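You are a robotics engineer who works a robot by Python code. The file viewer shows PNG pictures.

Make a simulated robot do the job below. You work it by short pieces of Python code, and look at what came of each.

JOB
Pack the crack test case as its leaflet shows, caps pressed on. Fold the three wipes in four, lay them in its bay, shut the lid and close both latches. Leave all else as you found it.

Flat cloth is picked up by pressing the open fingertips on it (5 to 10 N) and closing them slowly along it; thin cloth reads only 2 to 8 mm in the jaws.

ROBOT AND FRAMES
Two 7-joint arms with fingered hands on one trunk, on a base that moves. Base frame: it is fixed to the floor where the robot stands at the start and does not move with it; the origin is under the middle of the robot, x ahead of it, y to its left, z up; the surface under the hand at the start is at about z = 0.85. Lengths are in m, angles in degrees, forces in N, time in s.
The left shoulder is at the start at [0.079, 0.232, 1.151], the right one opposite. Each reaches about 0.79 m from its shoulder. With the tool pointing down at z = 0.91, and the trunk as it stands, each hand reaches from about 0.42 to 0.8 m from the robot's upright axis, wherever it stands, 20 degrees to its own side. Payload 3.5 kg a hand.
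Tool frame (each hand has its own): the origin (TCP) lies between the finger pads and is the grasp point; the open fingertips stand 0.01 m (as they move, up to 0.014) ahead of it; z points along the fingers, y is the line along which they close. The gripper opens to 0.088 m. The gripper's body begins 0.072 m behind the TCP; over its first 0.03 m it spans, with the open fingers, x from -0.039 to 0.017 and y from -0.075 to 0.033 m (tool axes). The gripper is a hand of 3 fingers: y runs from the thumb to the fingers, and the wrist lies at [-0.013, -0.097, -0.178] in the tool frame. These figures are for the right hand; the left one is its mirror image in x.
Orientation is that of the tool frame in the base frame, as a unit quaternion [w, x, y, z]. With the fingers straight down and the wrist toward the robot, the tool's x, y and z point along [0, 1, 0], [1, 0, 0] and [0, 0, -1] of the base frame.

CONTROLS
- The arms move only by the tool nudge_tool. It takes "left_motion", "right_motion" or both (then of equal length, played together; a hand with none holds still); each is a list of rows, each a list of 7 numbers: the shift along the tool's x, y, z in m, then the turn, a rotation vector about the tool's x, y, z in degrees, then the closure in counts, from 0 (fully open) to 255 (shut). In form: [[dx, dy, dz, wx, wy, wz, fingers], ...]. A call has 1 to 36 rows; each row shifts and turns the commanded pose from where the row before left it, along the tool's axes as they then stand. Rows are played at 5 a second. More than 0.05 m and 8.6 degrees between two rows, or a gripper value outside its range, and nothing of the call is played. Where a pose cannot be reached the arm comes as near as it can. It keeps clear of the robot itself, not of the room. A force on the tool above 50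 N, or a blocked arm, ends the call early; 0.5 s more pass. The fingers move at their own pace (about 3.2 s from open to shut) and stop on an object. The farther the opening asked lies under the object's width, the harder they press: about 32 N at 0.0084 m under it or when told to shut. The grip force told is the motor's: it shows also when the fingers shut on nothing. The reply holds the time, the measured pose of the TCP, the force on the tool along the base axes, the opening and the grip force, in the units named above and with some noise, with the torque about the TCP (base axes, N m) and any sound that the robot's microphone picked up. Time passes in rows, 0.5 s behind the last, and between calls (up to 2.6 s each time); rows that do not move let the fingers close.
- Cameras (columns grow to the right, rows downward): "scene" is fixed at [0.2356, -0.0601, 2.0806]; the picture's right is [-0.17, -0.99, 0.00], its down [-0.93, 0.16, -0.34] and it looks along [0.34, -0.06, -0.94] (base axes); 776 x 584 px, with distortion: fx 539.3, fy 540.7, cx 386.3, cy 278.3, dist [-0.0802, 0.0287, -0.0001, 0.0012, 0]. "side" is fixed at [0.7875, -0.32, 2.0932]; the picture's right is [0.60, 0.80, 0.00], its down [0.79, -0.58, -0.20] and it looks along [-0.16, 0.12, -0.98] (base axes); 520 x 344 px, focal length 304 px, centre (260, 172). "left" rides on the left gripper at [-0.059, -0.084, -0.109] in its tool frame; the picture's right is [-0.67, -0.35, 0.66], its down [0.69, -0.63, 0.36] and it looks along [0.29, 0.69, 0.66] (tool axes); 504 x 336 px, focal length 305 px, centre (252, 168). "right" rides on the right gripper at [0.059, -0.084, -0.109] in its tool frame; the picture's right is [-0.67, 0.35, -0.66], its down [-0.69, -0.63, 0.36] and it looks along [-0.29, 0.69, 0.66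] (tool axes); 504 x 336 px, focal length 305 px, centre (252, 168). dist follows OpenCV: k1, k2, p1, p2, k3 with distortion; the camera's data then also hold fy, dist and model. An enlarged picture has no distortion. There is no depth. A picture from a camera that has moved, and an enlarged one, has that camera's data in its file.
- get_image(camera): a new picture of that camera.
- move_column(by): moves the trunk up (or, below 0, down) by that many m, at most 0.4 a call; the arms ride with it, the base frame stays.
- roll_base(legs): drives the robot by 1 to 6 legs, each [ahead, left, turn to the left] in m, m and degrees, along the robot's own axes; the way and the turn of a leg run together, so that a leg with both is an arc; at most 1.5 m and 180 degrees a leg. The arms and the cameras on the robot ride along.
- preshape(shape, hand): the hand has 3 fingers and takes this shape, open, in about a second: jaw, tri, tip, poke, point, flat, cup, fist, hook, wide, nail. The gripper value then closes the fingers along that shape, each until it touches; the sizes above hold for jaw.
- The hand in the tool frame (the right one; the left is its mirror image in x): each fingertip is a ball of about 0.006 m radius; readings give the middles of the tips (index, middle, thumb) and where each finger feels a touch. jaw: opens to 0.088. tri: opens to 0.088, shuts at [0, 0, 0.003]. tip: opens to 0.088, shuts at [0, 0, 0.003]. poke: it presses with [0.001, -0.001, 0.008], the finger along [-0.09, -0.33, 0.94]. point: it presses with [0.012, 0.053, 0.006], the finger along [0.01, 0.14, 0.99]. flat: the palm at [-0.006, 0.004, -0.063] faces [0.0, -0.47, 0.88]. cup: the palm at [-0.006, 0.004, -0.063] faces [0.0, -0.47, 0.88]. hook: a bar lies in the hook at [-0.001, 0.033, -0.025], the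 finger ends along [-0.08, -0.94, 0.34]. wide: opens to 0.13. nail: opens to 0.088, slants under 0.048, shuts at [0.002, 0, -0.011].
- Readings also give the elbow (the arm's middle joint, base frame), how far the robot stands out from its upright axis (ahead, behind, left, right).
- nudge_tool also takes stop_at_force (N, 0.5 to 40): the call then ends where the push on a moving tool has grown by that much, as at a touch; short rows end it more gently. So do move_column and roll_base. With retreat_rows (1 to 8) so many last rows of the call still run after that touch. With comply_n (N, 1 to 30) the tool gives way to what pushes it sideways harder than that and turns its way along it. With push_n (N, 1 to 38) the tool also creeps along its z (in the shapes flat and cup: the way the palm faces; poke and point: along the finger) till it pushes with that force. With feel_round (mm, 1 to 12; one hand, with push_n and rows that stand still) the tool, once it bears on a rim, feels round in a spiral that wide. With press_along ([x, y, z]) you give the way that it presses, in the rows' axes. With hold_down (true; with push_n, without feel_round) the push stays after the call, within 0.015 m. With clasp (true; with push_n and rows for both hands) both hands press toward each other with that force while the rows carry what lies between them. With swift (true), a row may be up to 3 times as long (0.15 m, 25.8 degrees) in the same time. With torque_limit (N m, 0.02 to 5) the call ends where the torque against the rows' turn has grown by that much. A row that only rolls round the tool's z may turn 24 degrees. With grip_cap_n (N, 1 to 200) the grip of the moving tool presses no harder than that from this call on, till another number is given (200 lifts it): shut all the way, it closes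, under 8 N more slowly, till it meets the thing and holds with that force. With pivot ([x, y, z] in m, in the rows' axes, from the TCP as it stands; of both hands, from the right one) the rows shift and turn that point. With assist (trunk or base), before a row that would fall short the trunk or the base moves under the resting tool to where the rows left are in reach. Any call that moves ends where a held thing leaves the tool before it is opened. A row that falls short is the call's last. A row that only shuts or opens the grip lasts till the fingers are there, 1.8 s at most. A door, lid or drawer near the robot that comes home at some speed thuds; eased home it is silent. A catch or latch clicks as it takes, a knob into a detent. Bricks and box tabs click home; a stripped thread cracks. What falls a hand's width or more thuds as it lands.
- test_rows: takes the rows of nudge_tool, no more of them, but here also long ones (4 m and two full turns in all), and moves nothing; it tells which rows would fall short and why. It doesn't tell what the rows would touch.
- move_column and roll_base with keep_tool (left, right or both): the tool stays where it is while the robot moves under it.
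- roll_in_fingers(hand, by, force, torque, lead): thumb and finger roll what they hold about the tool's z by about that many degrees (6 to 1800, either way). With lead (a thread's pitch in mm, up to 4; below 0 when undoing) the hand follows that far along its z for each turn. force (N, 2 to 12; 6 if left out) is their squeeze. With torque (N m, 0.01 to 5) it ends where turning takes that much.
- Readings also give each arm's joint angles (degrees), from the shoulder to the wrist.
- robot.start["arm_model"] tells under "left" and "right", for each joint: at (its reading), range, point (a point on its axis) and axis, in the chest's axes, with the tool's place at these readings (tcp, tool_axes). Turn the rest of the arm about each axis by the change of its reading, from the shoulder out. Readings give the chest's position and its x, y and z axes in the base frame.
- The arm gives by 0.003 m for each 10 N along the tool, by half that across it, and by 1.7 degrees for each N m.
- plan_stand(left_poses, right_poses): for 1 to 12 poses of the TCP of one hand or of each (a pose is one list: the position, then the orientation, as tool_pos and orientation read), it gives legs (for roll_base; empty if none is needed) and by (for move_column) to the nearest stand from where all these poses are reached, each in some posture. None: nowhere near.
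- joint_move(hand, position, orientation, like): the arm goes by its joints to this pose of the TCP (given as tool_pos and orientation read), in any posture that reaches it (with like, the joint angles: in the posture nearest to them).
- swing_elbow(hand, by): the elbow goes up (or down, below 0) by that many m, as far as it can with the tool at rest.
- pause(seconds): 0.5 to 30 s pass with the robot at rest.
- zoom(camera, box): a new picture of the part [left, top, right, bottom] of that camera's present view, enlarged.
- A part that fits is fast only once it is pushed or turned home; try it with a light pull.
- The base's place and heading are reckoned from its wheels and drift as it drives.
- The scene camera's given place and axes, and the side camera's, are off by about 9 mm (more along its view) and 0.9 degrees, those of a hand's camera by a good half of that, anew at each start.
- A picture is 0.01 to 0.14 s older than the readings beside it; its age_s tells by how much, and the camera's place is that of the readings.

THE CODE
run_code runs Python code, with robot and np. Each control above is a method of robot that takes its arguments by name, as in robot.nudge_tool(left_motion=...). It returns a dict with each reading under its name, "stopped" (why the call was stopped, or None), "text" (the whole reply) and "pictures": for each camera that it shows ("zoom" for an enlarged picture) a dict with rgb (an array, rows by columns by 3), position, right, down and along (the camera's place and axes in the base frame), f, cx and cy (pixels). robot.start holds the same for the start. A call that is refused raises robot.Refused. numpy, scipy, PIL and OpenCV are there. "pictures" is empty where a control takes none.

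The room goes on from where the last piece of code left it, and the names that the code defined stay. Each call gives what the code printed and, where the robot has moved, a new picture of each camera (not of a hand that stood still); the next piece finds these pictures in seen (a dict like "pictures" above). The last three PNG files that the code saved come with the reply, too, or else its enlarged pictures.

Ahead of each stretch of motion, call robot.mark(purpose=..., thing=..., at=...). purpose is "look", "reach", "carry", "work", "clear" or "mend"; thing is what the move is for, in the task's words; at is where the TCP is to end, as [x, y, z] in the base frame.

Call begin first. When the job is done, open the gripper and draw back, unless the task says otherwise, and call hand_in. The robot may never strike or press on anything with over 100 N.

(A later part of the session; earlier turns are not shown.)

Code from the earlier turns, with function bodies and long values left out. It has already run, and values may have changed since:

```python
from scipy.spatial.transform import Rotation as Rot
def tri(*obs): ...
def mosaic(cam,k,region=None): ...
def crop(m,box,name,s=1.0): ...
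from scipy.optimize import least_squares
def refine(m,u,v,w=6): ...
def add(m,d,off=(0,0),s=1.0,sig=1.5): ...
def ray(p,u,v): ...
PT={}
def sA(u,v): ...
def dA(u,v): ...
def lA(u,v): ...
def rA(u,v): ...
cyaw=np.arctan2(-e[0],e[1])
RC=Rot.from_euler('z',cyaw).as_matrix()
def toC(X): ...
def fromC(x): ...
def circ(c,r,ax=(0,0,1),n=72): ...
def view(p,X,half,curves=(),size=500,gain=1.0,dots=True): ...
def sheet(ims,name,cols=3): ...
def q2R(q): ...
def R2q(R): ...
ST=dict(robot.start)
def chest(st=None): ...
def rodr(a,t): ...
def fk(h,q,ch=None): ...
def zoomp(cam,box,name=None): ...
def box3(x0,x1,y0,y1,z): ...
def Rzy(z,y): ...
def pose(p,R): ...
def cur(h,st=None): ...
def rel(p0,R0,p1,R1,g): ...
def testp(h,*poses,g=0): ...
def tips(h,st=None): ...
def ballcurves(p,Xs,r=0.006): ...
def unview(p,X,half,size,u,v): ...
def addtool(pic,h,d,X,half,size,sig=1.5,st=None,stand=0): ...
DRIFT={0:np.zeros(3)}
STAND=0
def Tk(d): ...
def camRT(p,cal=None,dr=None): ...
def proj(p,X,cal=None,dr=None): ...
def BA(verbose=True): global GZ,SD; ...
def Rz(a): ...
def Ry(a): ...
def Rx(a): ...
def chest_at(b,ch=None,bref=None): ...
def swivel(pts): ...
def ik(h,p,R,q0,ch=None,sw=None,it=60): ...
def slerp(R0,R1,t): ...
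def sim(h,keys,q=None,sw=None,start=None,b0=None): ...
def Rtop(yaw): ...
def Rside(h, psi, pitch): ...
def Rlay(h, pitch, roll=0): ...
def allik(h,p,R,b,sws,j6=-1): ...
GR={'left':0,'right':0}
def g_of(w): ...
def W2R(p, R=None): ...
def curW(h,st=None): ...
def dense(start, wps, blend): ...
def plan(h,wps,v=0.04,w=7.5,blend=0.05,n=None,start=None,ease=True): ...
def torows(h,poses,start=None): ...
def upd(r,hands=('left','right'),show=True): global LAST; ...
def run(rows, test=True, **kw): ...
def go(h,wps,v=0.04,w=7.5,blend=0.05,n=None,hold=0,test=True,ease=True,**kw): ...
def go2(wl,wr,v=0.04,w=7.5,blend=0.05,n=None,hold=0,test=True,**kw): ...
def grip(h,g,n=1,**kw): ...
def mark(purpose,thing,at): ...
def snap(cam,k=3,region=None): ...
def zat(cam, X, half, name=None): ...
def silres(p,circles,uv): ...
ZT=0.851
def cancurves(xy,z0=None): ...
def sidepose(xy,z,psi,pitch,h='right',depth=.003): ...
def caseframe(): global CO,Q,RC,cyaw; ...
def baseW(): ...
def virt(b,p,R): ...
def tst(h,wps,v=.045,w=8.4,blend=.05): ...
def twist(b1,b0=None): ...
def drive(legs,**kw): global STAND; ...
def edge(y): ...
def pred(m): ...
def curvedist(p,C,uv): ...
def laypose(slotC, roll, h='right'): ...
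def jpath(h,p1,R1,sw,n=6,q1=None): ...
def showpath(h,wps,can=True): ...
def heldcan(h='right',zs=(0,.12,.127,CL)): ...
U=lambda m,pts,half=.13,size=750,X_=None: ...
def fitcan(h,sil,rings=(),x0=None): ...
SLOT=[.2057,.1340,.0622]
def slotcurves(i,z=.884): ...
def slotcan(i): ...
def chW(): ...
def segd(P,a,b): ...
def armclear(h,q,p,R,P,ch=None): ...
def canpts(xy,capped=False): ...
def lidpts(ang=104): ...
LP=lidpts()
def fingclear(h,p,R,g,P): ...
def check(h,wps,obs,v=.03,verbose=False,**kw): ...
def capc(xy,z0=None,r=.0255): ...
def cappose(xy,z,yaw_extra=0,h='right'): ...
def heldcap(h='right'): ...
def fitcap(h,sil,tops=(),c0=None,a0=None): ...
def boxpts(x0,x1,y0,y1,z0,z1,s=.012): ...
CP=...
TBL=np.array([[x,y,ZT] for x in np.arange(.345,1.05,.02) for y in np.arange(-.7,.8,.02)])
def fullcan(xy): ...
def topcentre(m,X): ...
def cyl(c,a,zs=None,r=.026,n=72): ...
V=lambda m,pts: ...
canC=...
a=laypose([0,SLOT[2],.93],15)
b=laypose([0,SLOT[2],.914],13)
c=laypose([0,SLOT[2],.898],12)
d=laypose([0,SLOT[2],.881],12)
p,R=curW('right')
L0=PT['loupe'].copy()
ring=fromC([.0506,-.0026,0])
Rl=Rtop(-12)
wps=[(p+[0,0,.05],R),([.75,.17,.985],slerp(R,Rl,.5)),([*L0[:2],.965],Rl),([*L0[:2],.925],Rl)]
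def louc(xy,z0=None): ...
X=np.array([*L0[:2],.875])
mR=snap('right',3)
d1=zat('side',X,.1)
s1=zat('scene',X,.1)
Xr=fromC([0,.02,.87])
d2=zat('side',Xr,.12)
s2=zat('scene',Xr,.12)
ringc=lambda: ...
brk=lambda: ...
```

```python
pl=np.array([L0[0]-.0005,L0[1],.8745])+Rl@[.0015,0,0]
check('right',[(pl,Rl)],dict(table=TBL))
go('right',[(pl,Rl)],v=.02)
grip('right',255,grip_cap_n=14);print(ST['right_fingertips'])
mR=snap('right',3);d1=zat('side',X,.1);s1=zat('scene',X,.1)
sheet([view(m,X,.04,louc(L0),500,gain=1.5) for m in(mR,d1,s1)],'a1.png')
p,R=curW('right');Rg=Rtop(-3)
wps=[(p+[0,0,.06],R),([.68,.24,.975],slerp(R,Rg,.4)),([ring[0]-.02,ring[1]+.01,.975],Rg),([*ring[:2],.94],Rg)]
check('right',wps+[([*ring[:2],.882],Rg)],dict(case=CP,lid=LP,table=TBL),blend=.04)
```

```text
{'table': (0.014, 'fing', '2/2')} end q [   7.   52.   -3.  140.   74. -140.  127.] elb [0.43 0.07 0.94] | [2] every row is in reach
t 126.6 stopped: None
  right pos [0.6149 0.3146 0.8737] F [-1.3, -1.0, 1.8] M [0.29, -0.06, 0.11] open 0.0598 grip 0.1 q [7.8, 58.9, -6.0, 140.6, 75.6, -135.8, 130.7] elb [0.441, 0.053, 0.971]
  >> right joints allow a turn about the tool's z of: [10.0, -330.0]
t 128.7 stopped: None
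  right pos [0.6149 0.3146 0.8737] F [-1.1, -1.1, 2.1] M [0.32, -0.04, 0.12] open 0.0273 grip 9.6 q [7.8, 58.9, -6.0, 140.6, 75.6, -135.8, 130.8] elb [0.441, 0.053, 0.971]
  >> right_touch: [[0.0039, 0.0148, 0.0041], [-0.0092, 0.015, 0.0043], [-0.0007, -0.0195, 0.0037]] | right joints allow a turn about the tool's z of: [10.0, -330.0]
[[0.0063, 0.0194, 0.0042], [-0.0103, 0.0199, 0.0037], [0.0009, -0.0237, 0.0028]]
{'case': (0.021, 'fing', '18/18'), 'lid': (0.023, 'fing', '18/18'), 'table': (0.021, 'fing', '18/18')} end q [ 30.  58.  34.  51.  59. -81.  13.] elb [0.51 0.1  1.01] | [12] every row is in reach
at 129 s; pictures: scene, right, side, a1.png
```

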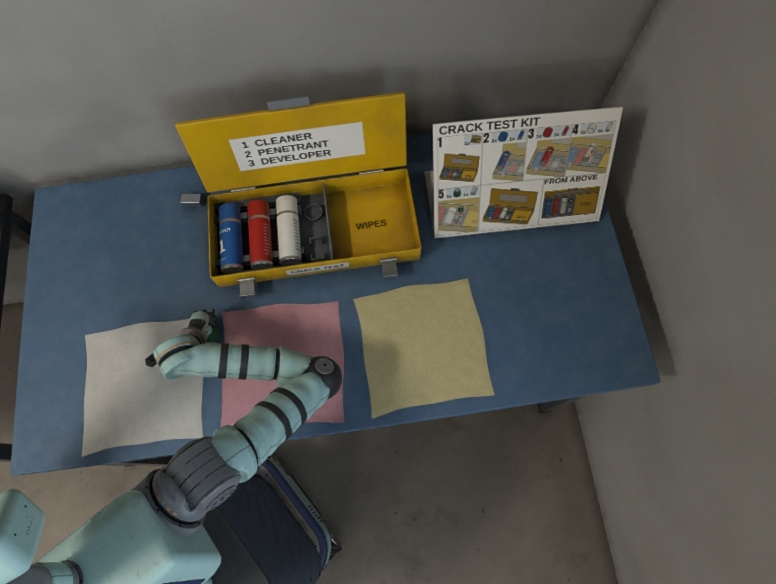

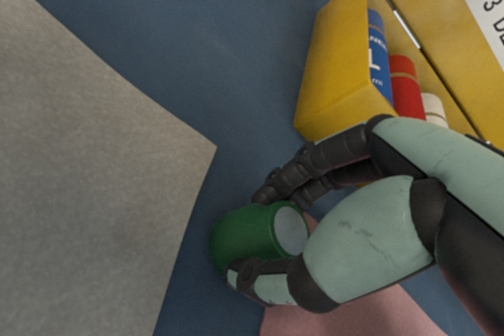

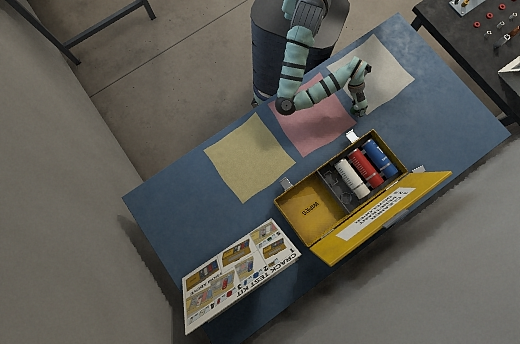

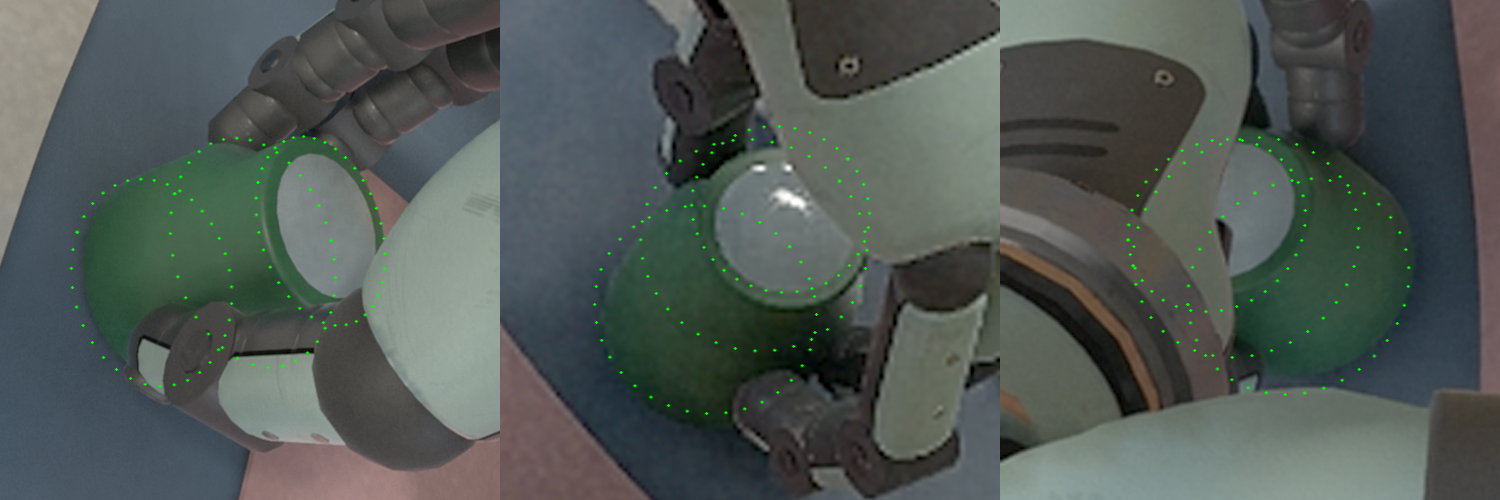

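```python
louT=np.array([-.0018,-.001,p[2]-ZT])
def loupose(z): return np.array([*ring[:2],z])-Rg@louT,Rg
wps=[(p+[0,0,.06],R),([.68,.24,.975],slerp(R,Rg,.4)),([ring[0]-.02,ring[1]+.01,.975],Rg),loupose(.92),loupose(.878)]
mark('carry','green loupe',loupose(.8585)[0])
go('right',wps,blend=.035,v=.035,hold=1)
def heldlou():
    p,R=curW('right');return [circ(p+R@(louT-[0,0,z]),r,R[:,2]) for z,r in((0,.0175),(.040,.0135))]
X=np.array([*ring[:2],.885]);mR=snap('right',3);d1=zat('side',X,.1);s1=zat('scene',X,.1)
sheet([view(m,X,.045,heldlou()+ringc(),500,gain=2) for m in(mR,d1,s1)]+[view(m,X,.045,[],500,gain=2) for m in(mR,d1,s1)],'a1.png')
```

```text
t 132.5 stopped: None
  right pos [0.8854 0.0363 0.9007] F [-1.0, -1.1, 1.5] M [0.23, 0.0, 0.02] open 0.0265 grip 14.0 q [29.1, 61.0, 31.4, 53.5, 63.6, -84.2, 17.3] elb [0.51, 0.089, 1.018]
  >> right_touch: [[0.0034, 0.0152, 0.0031], [-0.0082, 0.0162, 0.0031], [0.0001, -0.0187, 0.0029]] | right joints allow a turn about the tool's z of: [80.0, -30.0]
at 132 s; pictures: scene, right, side, a1.png
```

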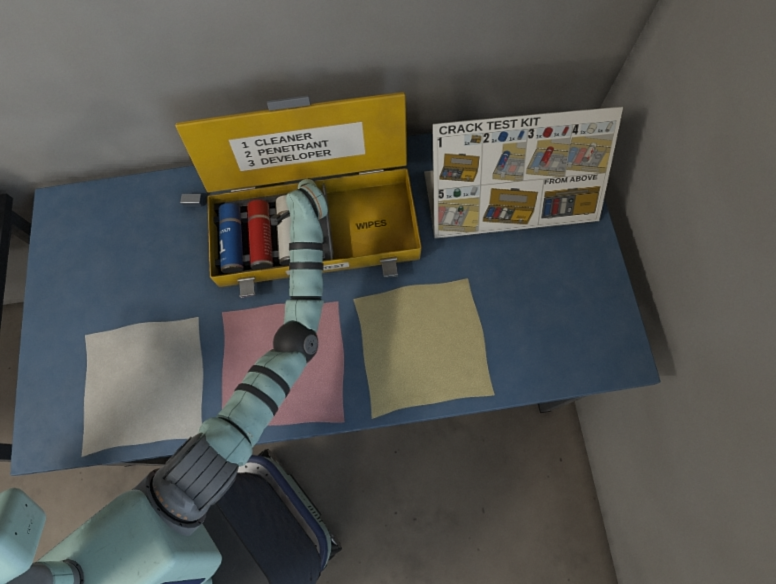

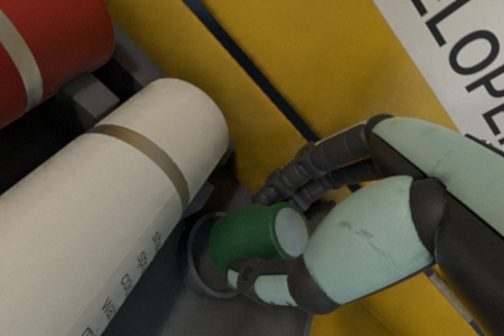

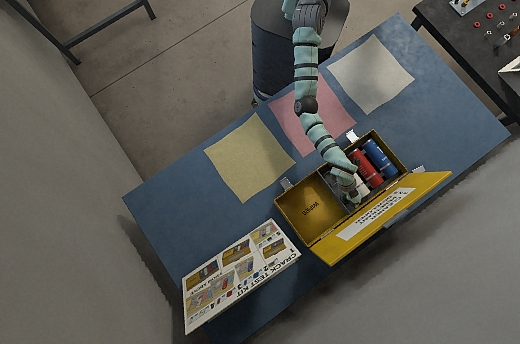

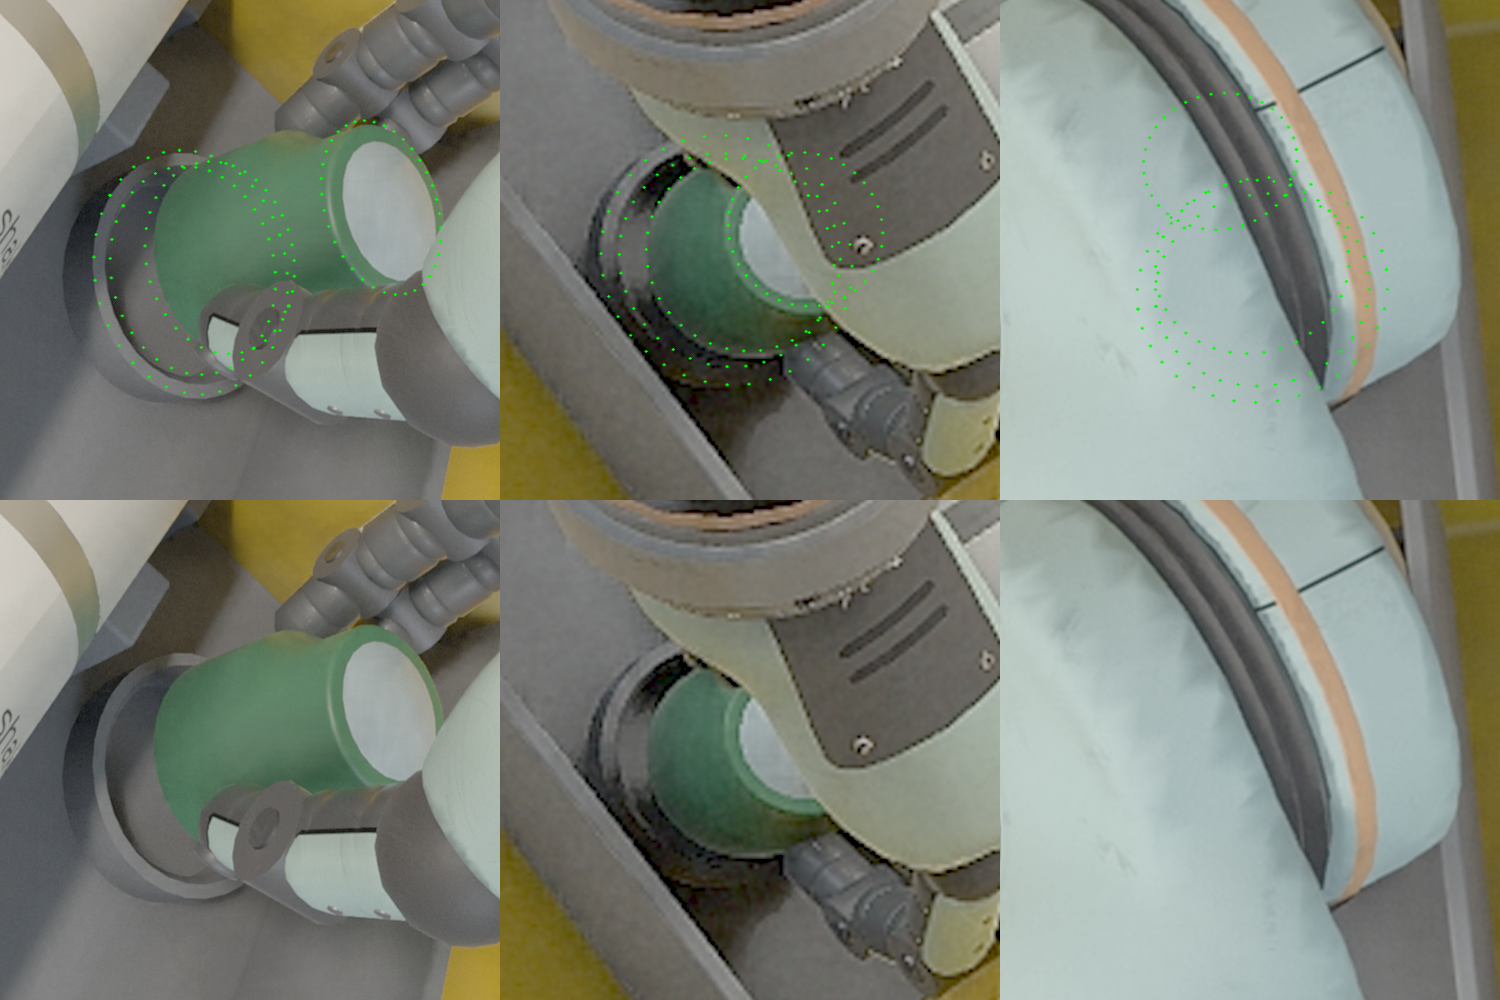

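```python
go('right',[loupose(.8565)],v=.004,ease=False,stop_at_force=6)
p,R=curW('right');zb=(p+R@louT);print('loupe bottom',toC(zb))
if zb[2]<.862:
    mark('clear','green loupe',p+[0,0,.07])
    grip('right',g_of(.046),n=3);print(ST['right_fingertips'])
mR=zat('right',X,.06);d1=zat('side',X,.1)
sheet([view(m,X,.045,louc(ring,.8585)+ringc(),500,gain=2) for m in(mR,d1)],'a1.png',2)
```

```text
t 134.2 stopped: None
  right pos [0.8849 0.0356 0.8807] F [-2.8, -0.1, 5.1] M [0.23, -0.14, 0.02] open 0.027 grip 13.1 q [28.3, 59.7, 30.9, 52.1, 62.2, -80.6, 15.3] elb [0.508, 0.091, 1.011]
  >> right_touch: [[0.0042, 0.0151, 0.0033], [-0.008, 0.0155, 0.0028], [0.0006, -0.0192, 0.0024]] | right joints allow a turn about the tool's z of: [80.0, -30.0]
loupe bottom [ 0.0506 -0.0029  0.858 ]
t 136.2 stopped: None
  right pos [0.8856 0.0352 0.8803] F [-1.1, -1.0, 1.4] M [0.2, -0.16, 0.07] open 0.0455 grip 0.1 q [28.4, 59.7, 30.9, 52.0, 62.2, -80.7, 15.3] elb [0.508, 0.091, 1.011]
  >> right joints allow a turn about the tool's z of: [80.0, -30.0]
[[0.0053, 0.0296, 0.0042], [-0.0109, 0.0291, 0.0042], [-0.0003, -0.0301, 0.0036]]
at 136 s; pictures: scene, right, side, a1.png
```

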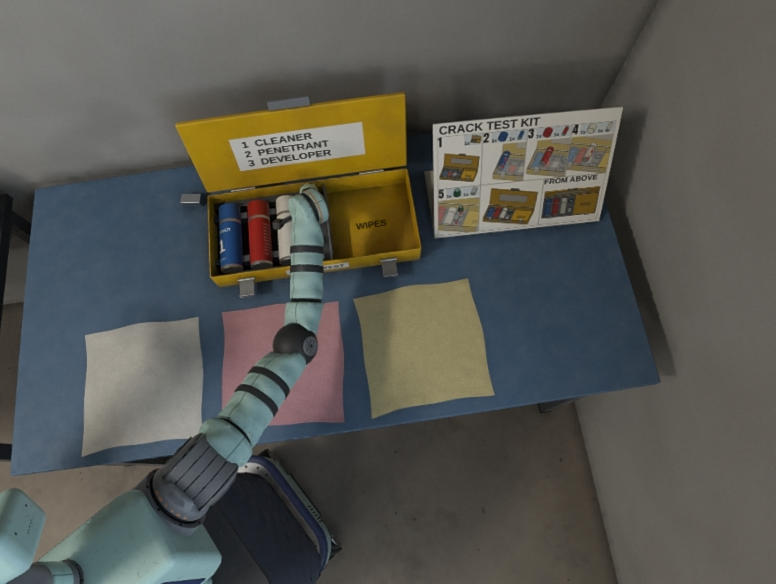

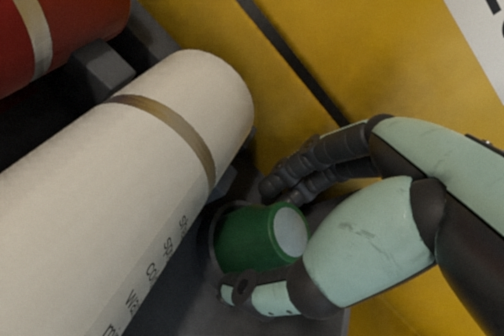

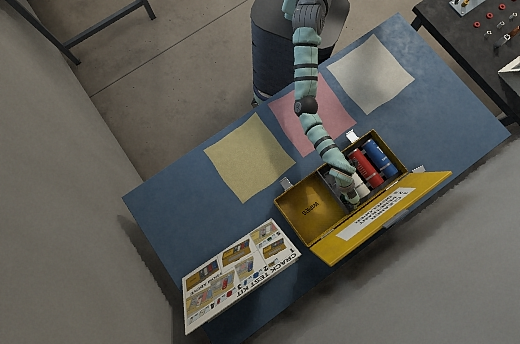

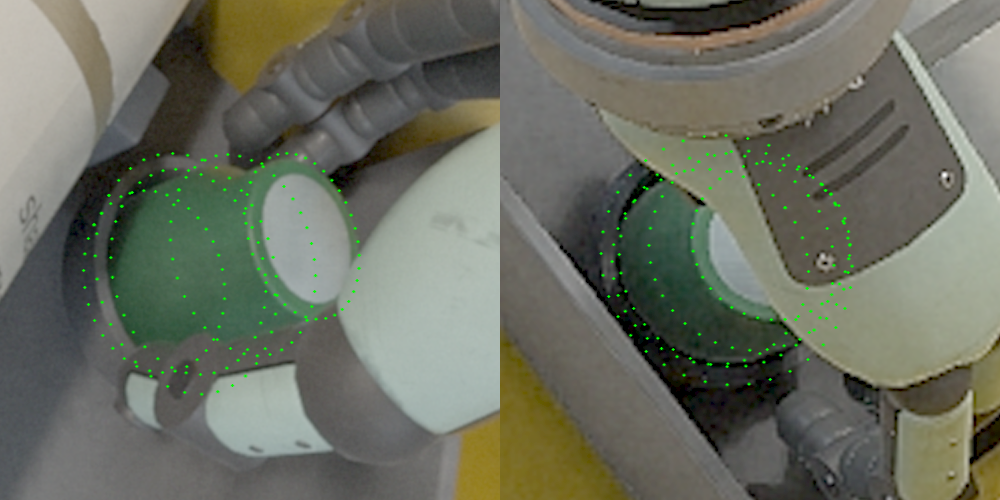

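```python
BL=np.mean([PT[n] for n in('blkNL','blkFL','blkNR','blkFR')],0);e=PT['blkNL']-PT['blkNR']+PT['blkFL']-PT['blkFR'];byaw=np.degrees(np.arctan2(e[1],e[0]))-90
print(BL,byaw)
Rb=Rtop(byaw)@Rx(-8);print(Rb[:,2])
p,R=curW('right')
pb=np.array([*BL[:2],.8705])
mid=np.array([.865,.25,.975])
wps=[(p+[0,0,.05],R),([.865,.08,.975],R),(mid,Rb)]
w2=[([.90,.345,.965],Rb),([*BL[:2],.93],Rb),(pb,Rb)]
check('right',wps+w2,dict(case=CP,lid=LP,table=TBL),blend=.035)
mark('reach','grey block',pb)
go('right',wps,blend=.035)
upd(robot.preshape(shape='tip',hand='right'),['right']);GR['right']=0;print(ST['right_fingertips'])
```

```text
[0.9772 0.3426 0.8738] -10.717386090118566
[ 0.1367 -0.0259 -0.9903]
{'case': (0.014, 'fing', '1/18'), 'lid': (0.012, 'fing', '1/18'), 'table': (0.007, 'fing', '18/18')} end q [ 63.  41. -10.  36.  31. -66.  56.] elb [0.58 0.27 1.04] | [12] every row is in reach
t 138.5 stopped: None
  right pos [0.8648 0.2511 0.9735] F [-0.9, -0.3, 2.0] M [0.07, 0.04, 0.05] open 0.0458 grip 0.0 q [35.8, 50.0, 14.5, 91.9, 53.9, -111.2, 68.9] elb [0.526, 0.148, 0.981]
  >> right joints allow a turn about the tool's z of: [110.0, -110.0]
t 139.4 stopped: None
  right pos [0.8645 0.2509 0.9733] F [-0.7, -0.1, 1.8] M [0.05, 0.0, 0.02] open 0.0762 grip 0.1 q [35.7, 50.0, 14.6, 92.0, 54.0, -111.2, 68.9] elb [0.525, 0.148, 0.981]
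[[-0.0001, 0.0491, 0.0021], [-0.0088, -0.0032, -0.0373], [-0.0006, -0.0508, 0.001]]
at 139 s; pictures: scene, right, side
```

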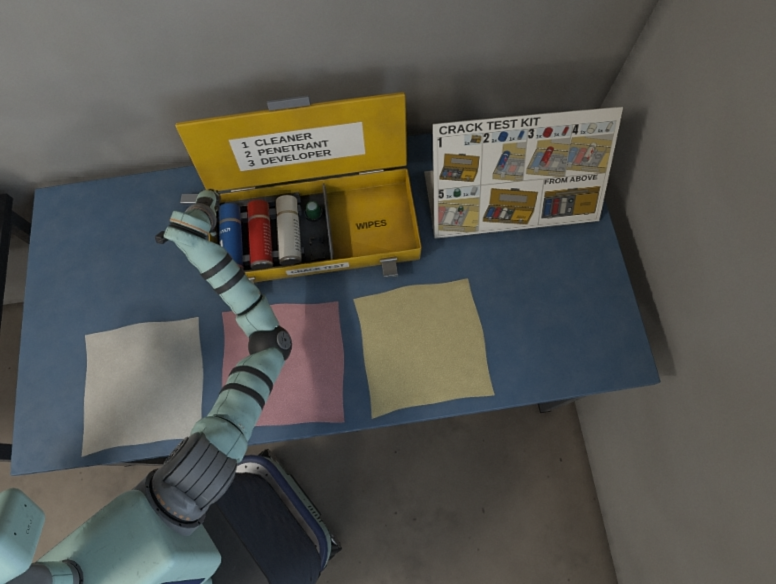

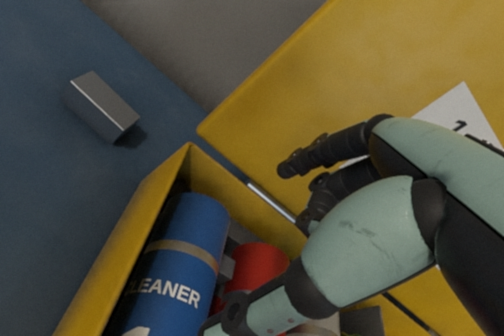

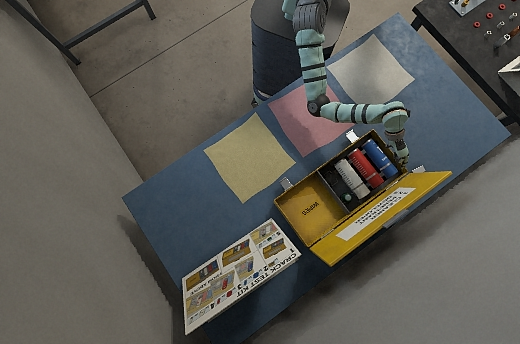

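```python
mR=snap('right',3)
def blkc(c,R,z0=None,L=.0505,W=.0245,H=.0225):
    # c: centre of the top face; R columns: short axis, long axis, up
    P=lambda a,b,h:np.array(c)+R@[a*W/2,b*L/2,-h]
    s=((1,1),(1,-1),(-1,-1),(-1,1),(1,1))
    return [np.array([P(a,b,h) for a,b in s]) for h in(0,H)]+[np.array([P(a,b,0),P(a,b,H)]) for a,b in s[:4]]
v0=view(mR,BL-[0,0,.01],.04,blkc(BL,Rz(byaw)),500,gain=1.6)
w2=[([.895,.345,.965],Rb,g_of(.06)),([BL[0]-.008,BL[1],.94],Rb,g_of(.048)),([*BL[:2],.912],Rb,g_of(.048))]
check('right',w2+[(pb,Rb)],dict(case=CP,lid=LP,table=TBL),blend=.035)
go('right',w2,blend=.03,v=.03,hold=1);print(ST['right_fingertips'])
X=BL-[0,0,.01];mR=snap('right',3);d1=zat('side',X,.1);s1=zat('scene',X,.1)
sheet([v0]+[view(m,X,.04,blkc(BL,Rz(byaw)),500,gain=1.6) for m in(mR,s1)],'a1.png')
```

```text
{'case': (0.036, 'fing', '2/10'), 'lid': (0.026, 'palm', '9/10'), 'table': (0.007, 'fing', '10/10')} end q [ 63.  41. -11.  36.  31. -66.  56.] elb [0.58 0.27 1.04] | [9] every row is in reach
t 145.9 stopped: None
  right pos [0.9773 0.3434 0.9129] F [0.0, -1.5, 1.8] M [0.27, 0.1, 0.03] open 0.0481 grip 0.2 q [62.1, 43.3, -6.6, 44.4, 33.8, -75.2, 57.1] elb [0.581, 0.255, 1.041]
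  >> right joints allow a turn about the tool's z of: [30.0, -40.0]
[[0.0003, 0.0297, 0.0036], [-0.0082, -0.0036, -0.0404], [-0.0005, -0.0314, 0.0027]]
at 146 s; pictures: scene, right, side, a1.png
```

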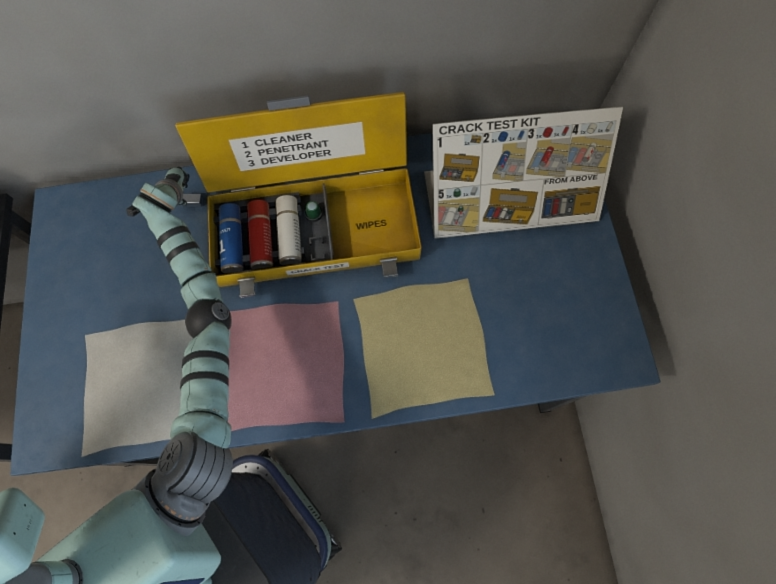

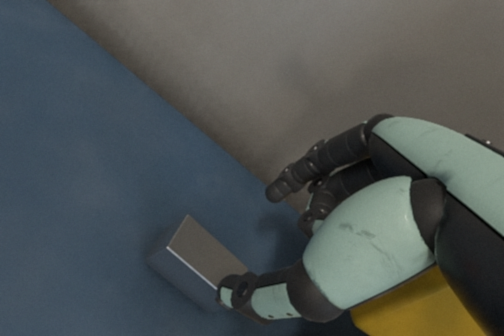

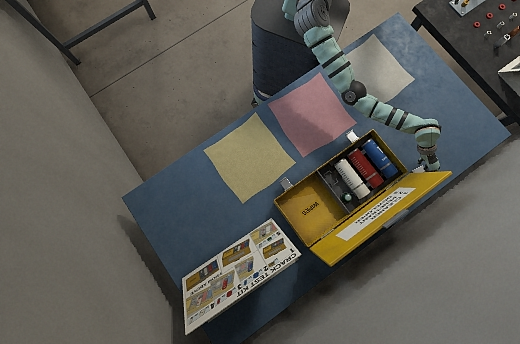

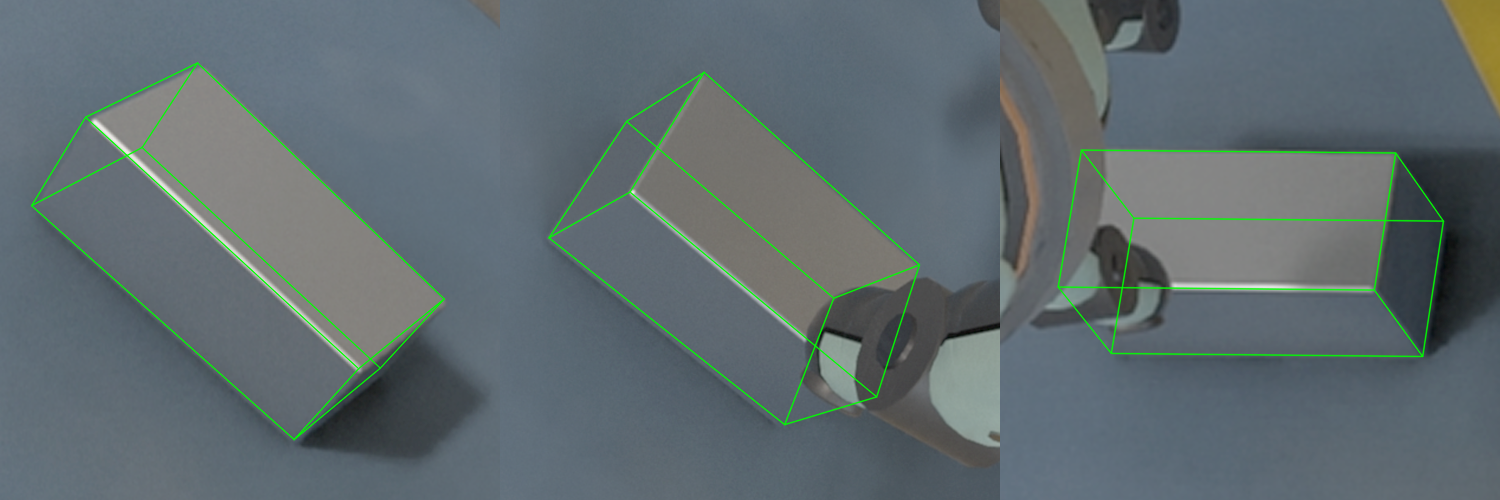

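```python
pb=np.array([BL[0]+.0003,BL[1],.8682])
go('right',[(pb,Rb)],v=.018)
grip('right',255,grip_cap_n=22);print(ST['right_fingertips'])
mR=snap('right',3);s1=zat('scene',X,.1);d1=zat('side',X+[0,0,.03],.1)
sheet([view(m,X,.04,blkc(BL,Rz(byaw)),500,gain=1.6) for m in(mR,s1)]+[view(d1,X+[0,0,.03],.06,[],500,gain=1.6)],'a1.png')
p,R=curW('right');blkT=R.T@(BL-p);blkR=R.T@Rz(byaw)
cy=np.degrees(cyaw);BK=np.array([-.0493,-.0026])
def blkpose(zbot,off=(0,0)):
    R1=Rz(cy-90)@blkR.T
    return fromC([BK[0]+off[0],BK[1]+off[1],zbot+.0228])-R1@blkT,R1
pk,Rk=blkpose(.94)
wps=[(p+[0,0,.05],R),([.90,.33,.975],slerp(R,Rk,.1)),([.81,.12,.975],slerp(R,Rk,.8)),(pk,Rk),blkpose(.88)]
check('right',wps+[blkpose(.8585)],dict(case=CP,lid=LP,table=TBL),blend=.035)
```

```text
t 147.3 stopped: None
  right pos [0.9774 0.3422 0.8676] F [-1.0, -1.0, 2.4] M [0.32, 0.04, 0.1] open 0.0484 grip 0.0 q [61.2, 41.3, -8.7, 38.7, 30.2, -67.4, 56.9] elb [0.578, 0.262, 1.031]
  >> right joints allow a turn about the tool's z of: [20.0, -40.0]
t 149.2 stopped: None
  right pos [0.9774 0.3422 0.8674] F [-0.8, -0.7, 2.4] M [0.27, 0.09, 0.09] open 0.019 grip 22.0 q [61.1, 41.3, -8.7, 38.7, 30.2, -67.5, 56.9] elb [0.578, 0.262, 1.031]
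  >> right_touch: [[0.0009, 0.0123, 0.0029], -, [-0.0001, -0.0129, 0.0031]] | right joints allow a turn about the tool's z of: [20.0, -40.0]
[[0.0011, 0.0158, 0.003], [-0.0068, -0.0021, -0.0441], [-0.0002, -0.0157, 0.0022]]
{'case': (0.037, 'fing', '20/20'), 'lid': (0.022, 'fing', '3/20'), 'table': (0.012, 'fing', '20/20')} end q [  33.   39.   36.   73.   21. -138.  123.] elb [0.51 0.18 0.94] | [14] every row is in reach
at 149 s; pictures: scene, right, side, a1.png
```

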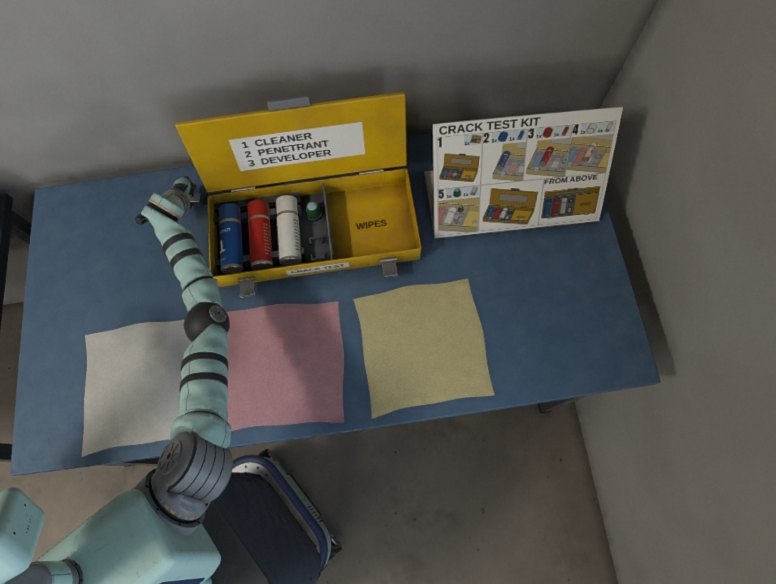

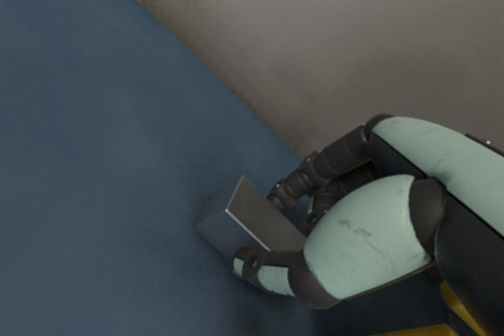

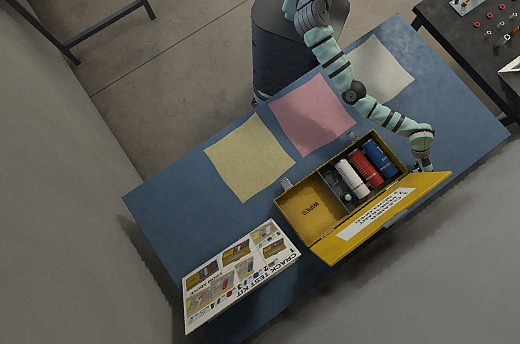

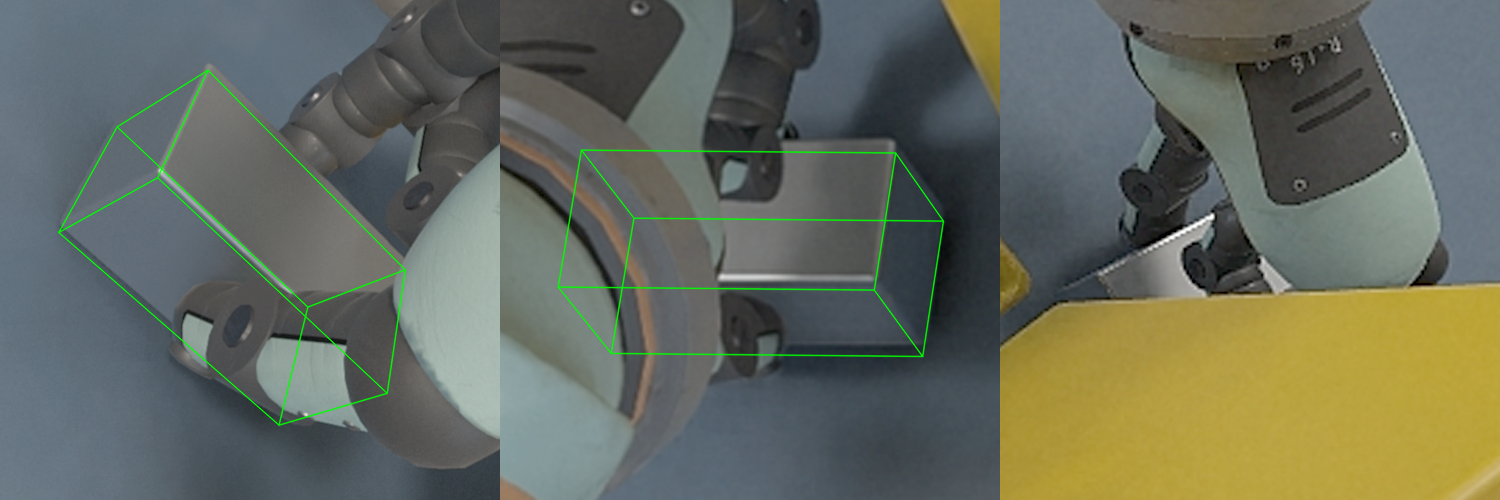

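```python
blkT=R.T@(BL+Rz(byaw)@[.0014,0,0]-p)
wps=[(p+[0,0,.05],R),([.90,.33,.975],slerp(R,Rk,.1)),([.81,.12,.975],slerp(R,Rk,.8)),blkpose(.94),blkpose(.912)]
mark('carry','grey block',blkpose(.8585)[0])
go('right',wps,blend=.035,v=.035,w=6.5,hold=1);print(ST['right_fingertips'])
def heldblk():
    p,R=curW('right');return blkc(p+R@blkT,R@blkR,H=.0228)
X=fromC([*BK,.91]);mR=snap('right',3);d1=zat('side',X,.1);s1=zat('scene',X,.1)
sheet([view(m,X,.06,heldblk()+brk(),500,gain=2) for m in(mR,d1,s1)]+[view(m,X,.06,[],500,gain=2) for m in(mR,d1,s1)],'a1.png')
check('right',[blkpose(.8585)],dict(case=CP,lid=LP,table=TBL))
```

```text
t 153.3 stopped: None
  right pos [0.7827 0.0375 0.9282] F [-0.6, -1.6, 1.3] M [0.53, 0.0, 0.02] open 0.0182 grip 21.5 q [38.5, 38.9, 40.5, 78.0, 19.0, -145.5, 119.1] elb [0.522, 0.186, 0.953]
  >> right_touch: [[-0.0003, 0.0121, 0.0027], -, [-0.0009, -0.013, 0.002]] | right joints allow a turn about the tool's z of: [50.0, -180.0]
[[-0.0003, 0.0153, 0.0031], [-0.0069, -0.0023, -0.049], [0.0015, -0.0165, 0.0027]]
{'case': (0.037, 'fing', '2/2'), 'lid': (0.087, 'cam', '2/2'), 'table': (0.012, 'fing', '2/2')} end q [  34.   38.   37.   74.   19. -137.  122.] elb [0.51 0.18 0.94] | [2] every row is in reach
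at 153 s; pictures: scene, right, side, a1.png
```

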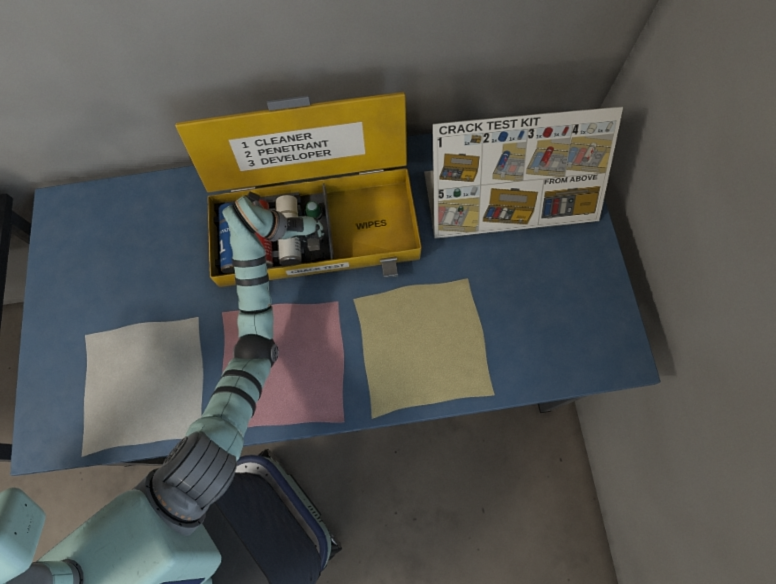

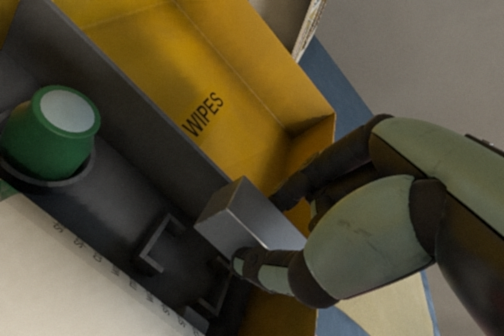

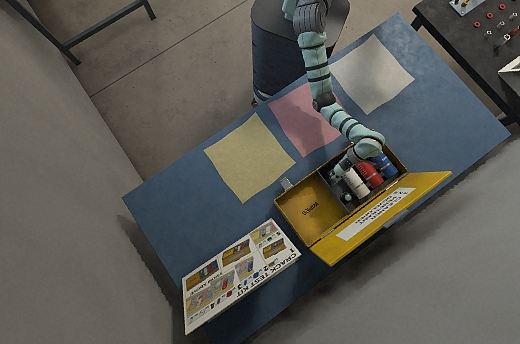

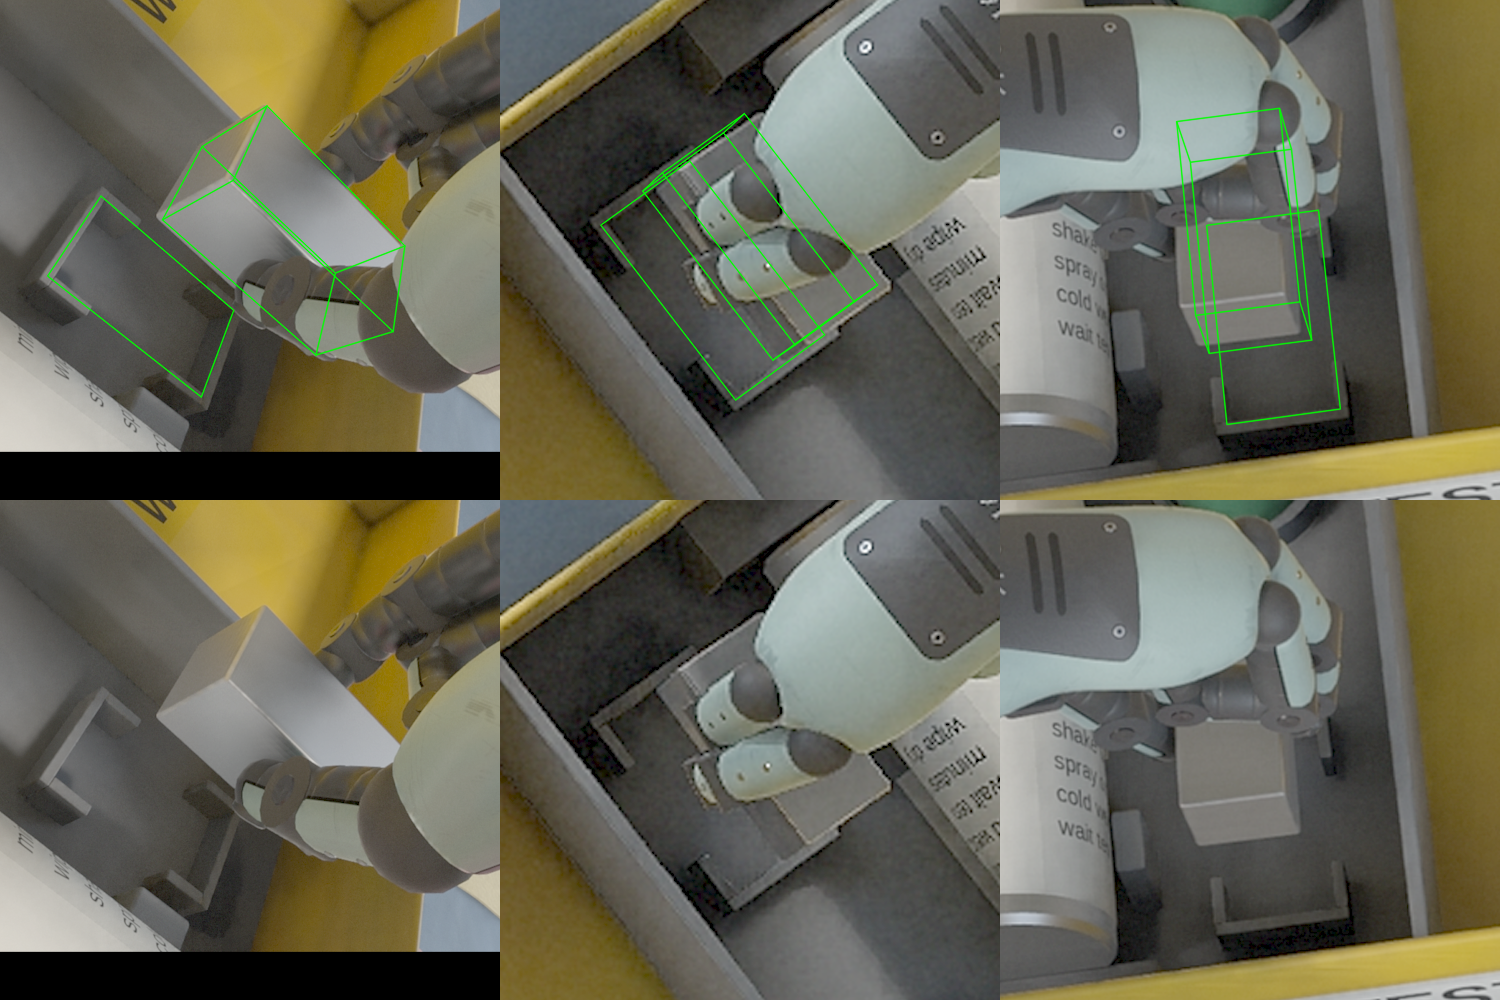

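```python
CAMOFF={h:cur(h,robot.start)[1].T@(np.array(robot.start['pictures'][h]['position'])-cur(h,robot.start)[0]) for h in('left','right')}
def camRraw(p): 
    R=np.array([p['right'],p['down'],p['along']],float).T;U_,_,Vt=np.linalg.svd(R);return U_@Vt
CAMROT={h:cur(h,robot.start)[1].T@camRraw(robot.start['pictures'][h]) for h in('left','right')}
def nowpose(h):
    p=robot.get_image(camera=h)['pictures'][h];R=camRraw(p)@CAMROT[h].T;A,t=Tk(DRIFT[STAND])
    return A@(np.array(p['position'])-R@CAMOFF[h])+t,A@R
pn,Rn=nowpose('right');p,R=curW('right');print((pn-p)*1000,np.degrees(Rot.from_matrix(Rn@R.T).as_rotvec()))
ob=[(d1,(391,285),(1,1,0)),(mR,(226,180),(1,1,0)),(d1,(312,343),(1,-1,0)),(mR,(263,104),(1,-1,0)),(s1,(180,305),(-1,1,0)),(s1,(284,292),(-1,-1,0)),(d1,(178,172),(-1,-1,0)),(s1,(196,345),(-1,1,1)),(s1,(300,332),(-1,-1,1)),(mR,(156,215),(1,1,1))]
def f(x):
    Rr_=Rot.from_rotvec(x[3:]).as_matrix()
    return np.concatenate([(proj(m,fromC(x[:3]+Rr_@[s[0]*.0251,s[1]*.0122,-s[2]*.0228]))-unview(m,X,.06,500,*uv))*1000*np.linalg.norm(X-camRT(m)[1])/m['f'] for m,uv,s in ob])
s=least_squares(f,[*BK,.935,0,0,0],x_scale=[.001]*3+[.01]*3);print(s.x[:3],np.degrees(s.x[3:]),np.round(s.fun,1));print(toC(p+R@blkT))
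bo={'Lf':[(d1,(339,330)),(s1,(212,222)),(mR,(33,276))],'Rf':[(d1,(235,409)),(mR,(103,186))],'Ln':[(s1,(218,436)),(d1,(192,148)),(mR,(208,407))],'Rn':[(s1,(349,416)),(d1,(90,221))]}
bo['Lf']=[bo['Lf'][0],bo['Lf'][2]]
for n,l in bo.items(): Xb,r_=tri(*[(m,*unview(m,X,.06,500,*uv)) for m,uv in l]);print(n,toC(Xb),np.round(r_,4))
```

```text
[ 1.5608  1.5175 -0.1168] [-0.169  -0.0393  0.1161]
[-0.0482 -0.0003  0.936 ] [-1.0259 -0.1516 -0.9026] [ 0.4  0.1 -0.  -0.1 -0.5  0.2  0.3 -0.1  0.3  0.3  0.2  0.2  0.5 -0.3  0.3 -0.3 -0.2 -0.4 -0.2  0.6]
[-0.0503 -0.0031  0.9346]
Lf [-0.0202  0.0144  0.8704] [0.0011 0.0011]
Rf [-0.0207 -0.0185  0.871 ] [0.0001 0.0001]
Ln [-0.0788  0.0135  0.8704] [0.0006 0.0004 0.0005]
Rn [-0.0787 -0.0185  0.8703] [0.0001 0.0001]
at 153 s; pictures: none, as the robot has not moved
```

```python
def refresh(h):
    pn,Rn=nowpose(h);p_,R_=W2R(pn,Rn);ST[h+'_tool_pos']=list(map(float,p_));ST[h+'_orientation']=R2q(R_)
refresh('right');p,R=curW('right')
BK=np.array([-.0496,-.0023])
blkT=R.T@(fromC(s.x[:3])-p);blkR=R.T@RC@Rot.from_rotvec(s.x[3:]*.8).as_matrix()@Rz(-90)
go('right',[blkpose(.892),blkpose(.876)],v=.012,hold=2)
refresh('right');p,R=curW('right');print('block top',toC(p+R@blkT))
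go('right',[blkpose(.8565)],v=.004,ease=False,stop_at_force=6)
p,R=curW('right');print('block top',toC(p+R@blkT))
X=fromC([*BK,.875]);mR=snap('right',3);d1=zat('side',X,.1);s1=zat('scene',X,.1)
seat=blkc(fromC([*BK,.8813]),Rz(cy-90),H=.0228)
sheet([view(m,X,.06,seat[:1],500,gain=2) for m in(mR,d1,s1)],'a1.png')
```

```text
t 154.7 stopped: None
  right pos [0.7815 0.0359 0.8904] F [-1.5, -1.3, 1.0] M [0.5, -0.18, 0.29] open 0.0179 grip 22.1 q [34.0, 38.4, 38.4, 76.8, 21.0, -140.8, 120.9] elb [0.507, 0.175, 0.94]
  >> right_touch: [[0.0001, 0.0124, 0.0027], -, [-0.0001, -0.0133, 0.0031]] | right joints allow a turn about the tool's z of: [50.0, -180.0]
block top [-0.0493 -0.002   0.8983]
t 156.3 stopped: stopped in row 5 (right hand): the force on the tool changed by as much as was asked; the commanded pose now lies on the row's line, as far along as the tool got
  right pos [0.7816 0.035  0.8784] F [-0.4, -2.6, 2.3] M [0.49, 0.04, 0.02] open 0.0174 grip 21.8 q [33.3, 38.0, 38.5, 75.8, 20.7, -138.8, 120.7] elb [0.504, 0.174, 0.937]
  >> right_touch: [[-0.0001, 0.0123, 0.0029], -, [0.0, -0.0132, 0.0033]] | right joints allow a turn about the tool's z of: [50.0, -180.0] | stopped in row 5 (right hand): the force on the tool changed by as much as was asked; the commanded pose now lies on the row's line, as far along as the tool got
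block top [-0.0507 -0.0046  0.8863]
at 156 s; pictures: scene, right, side, a1.png
```

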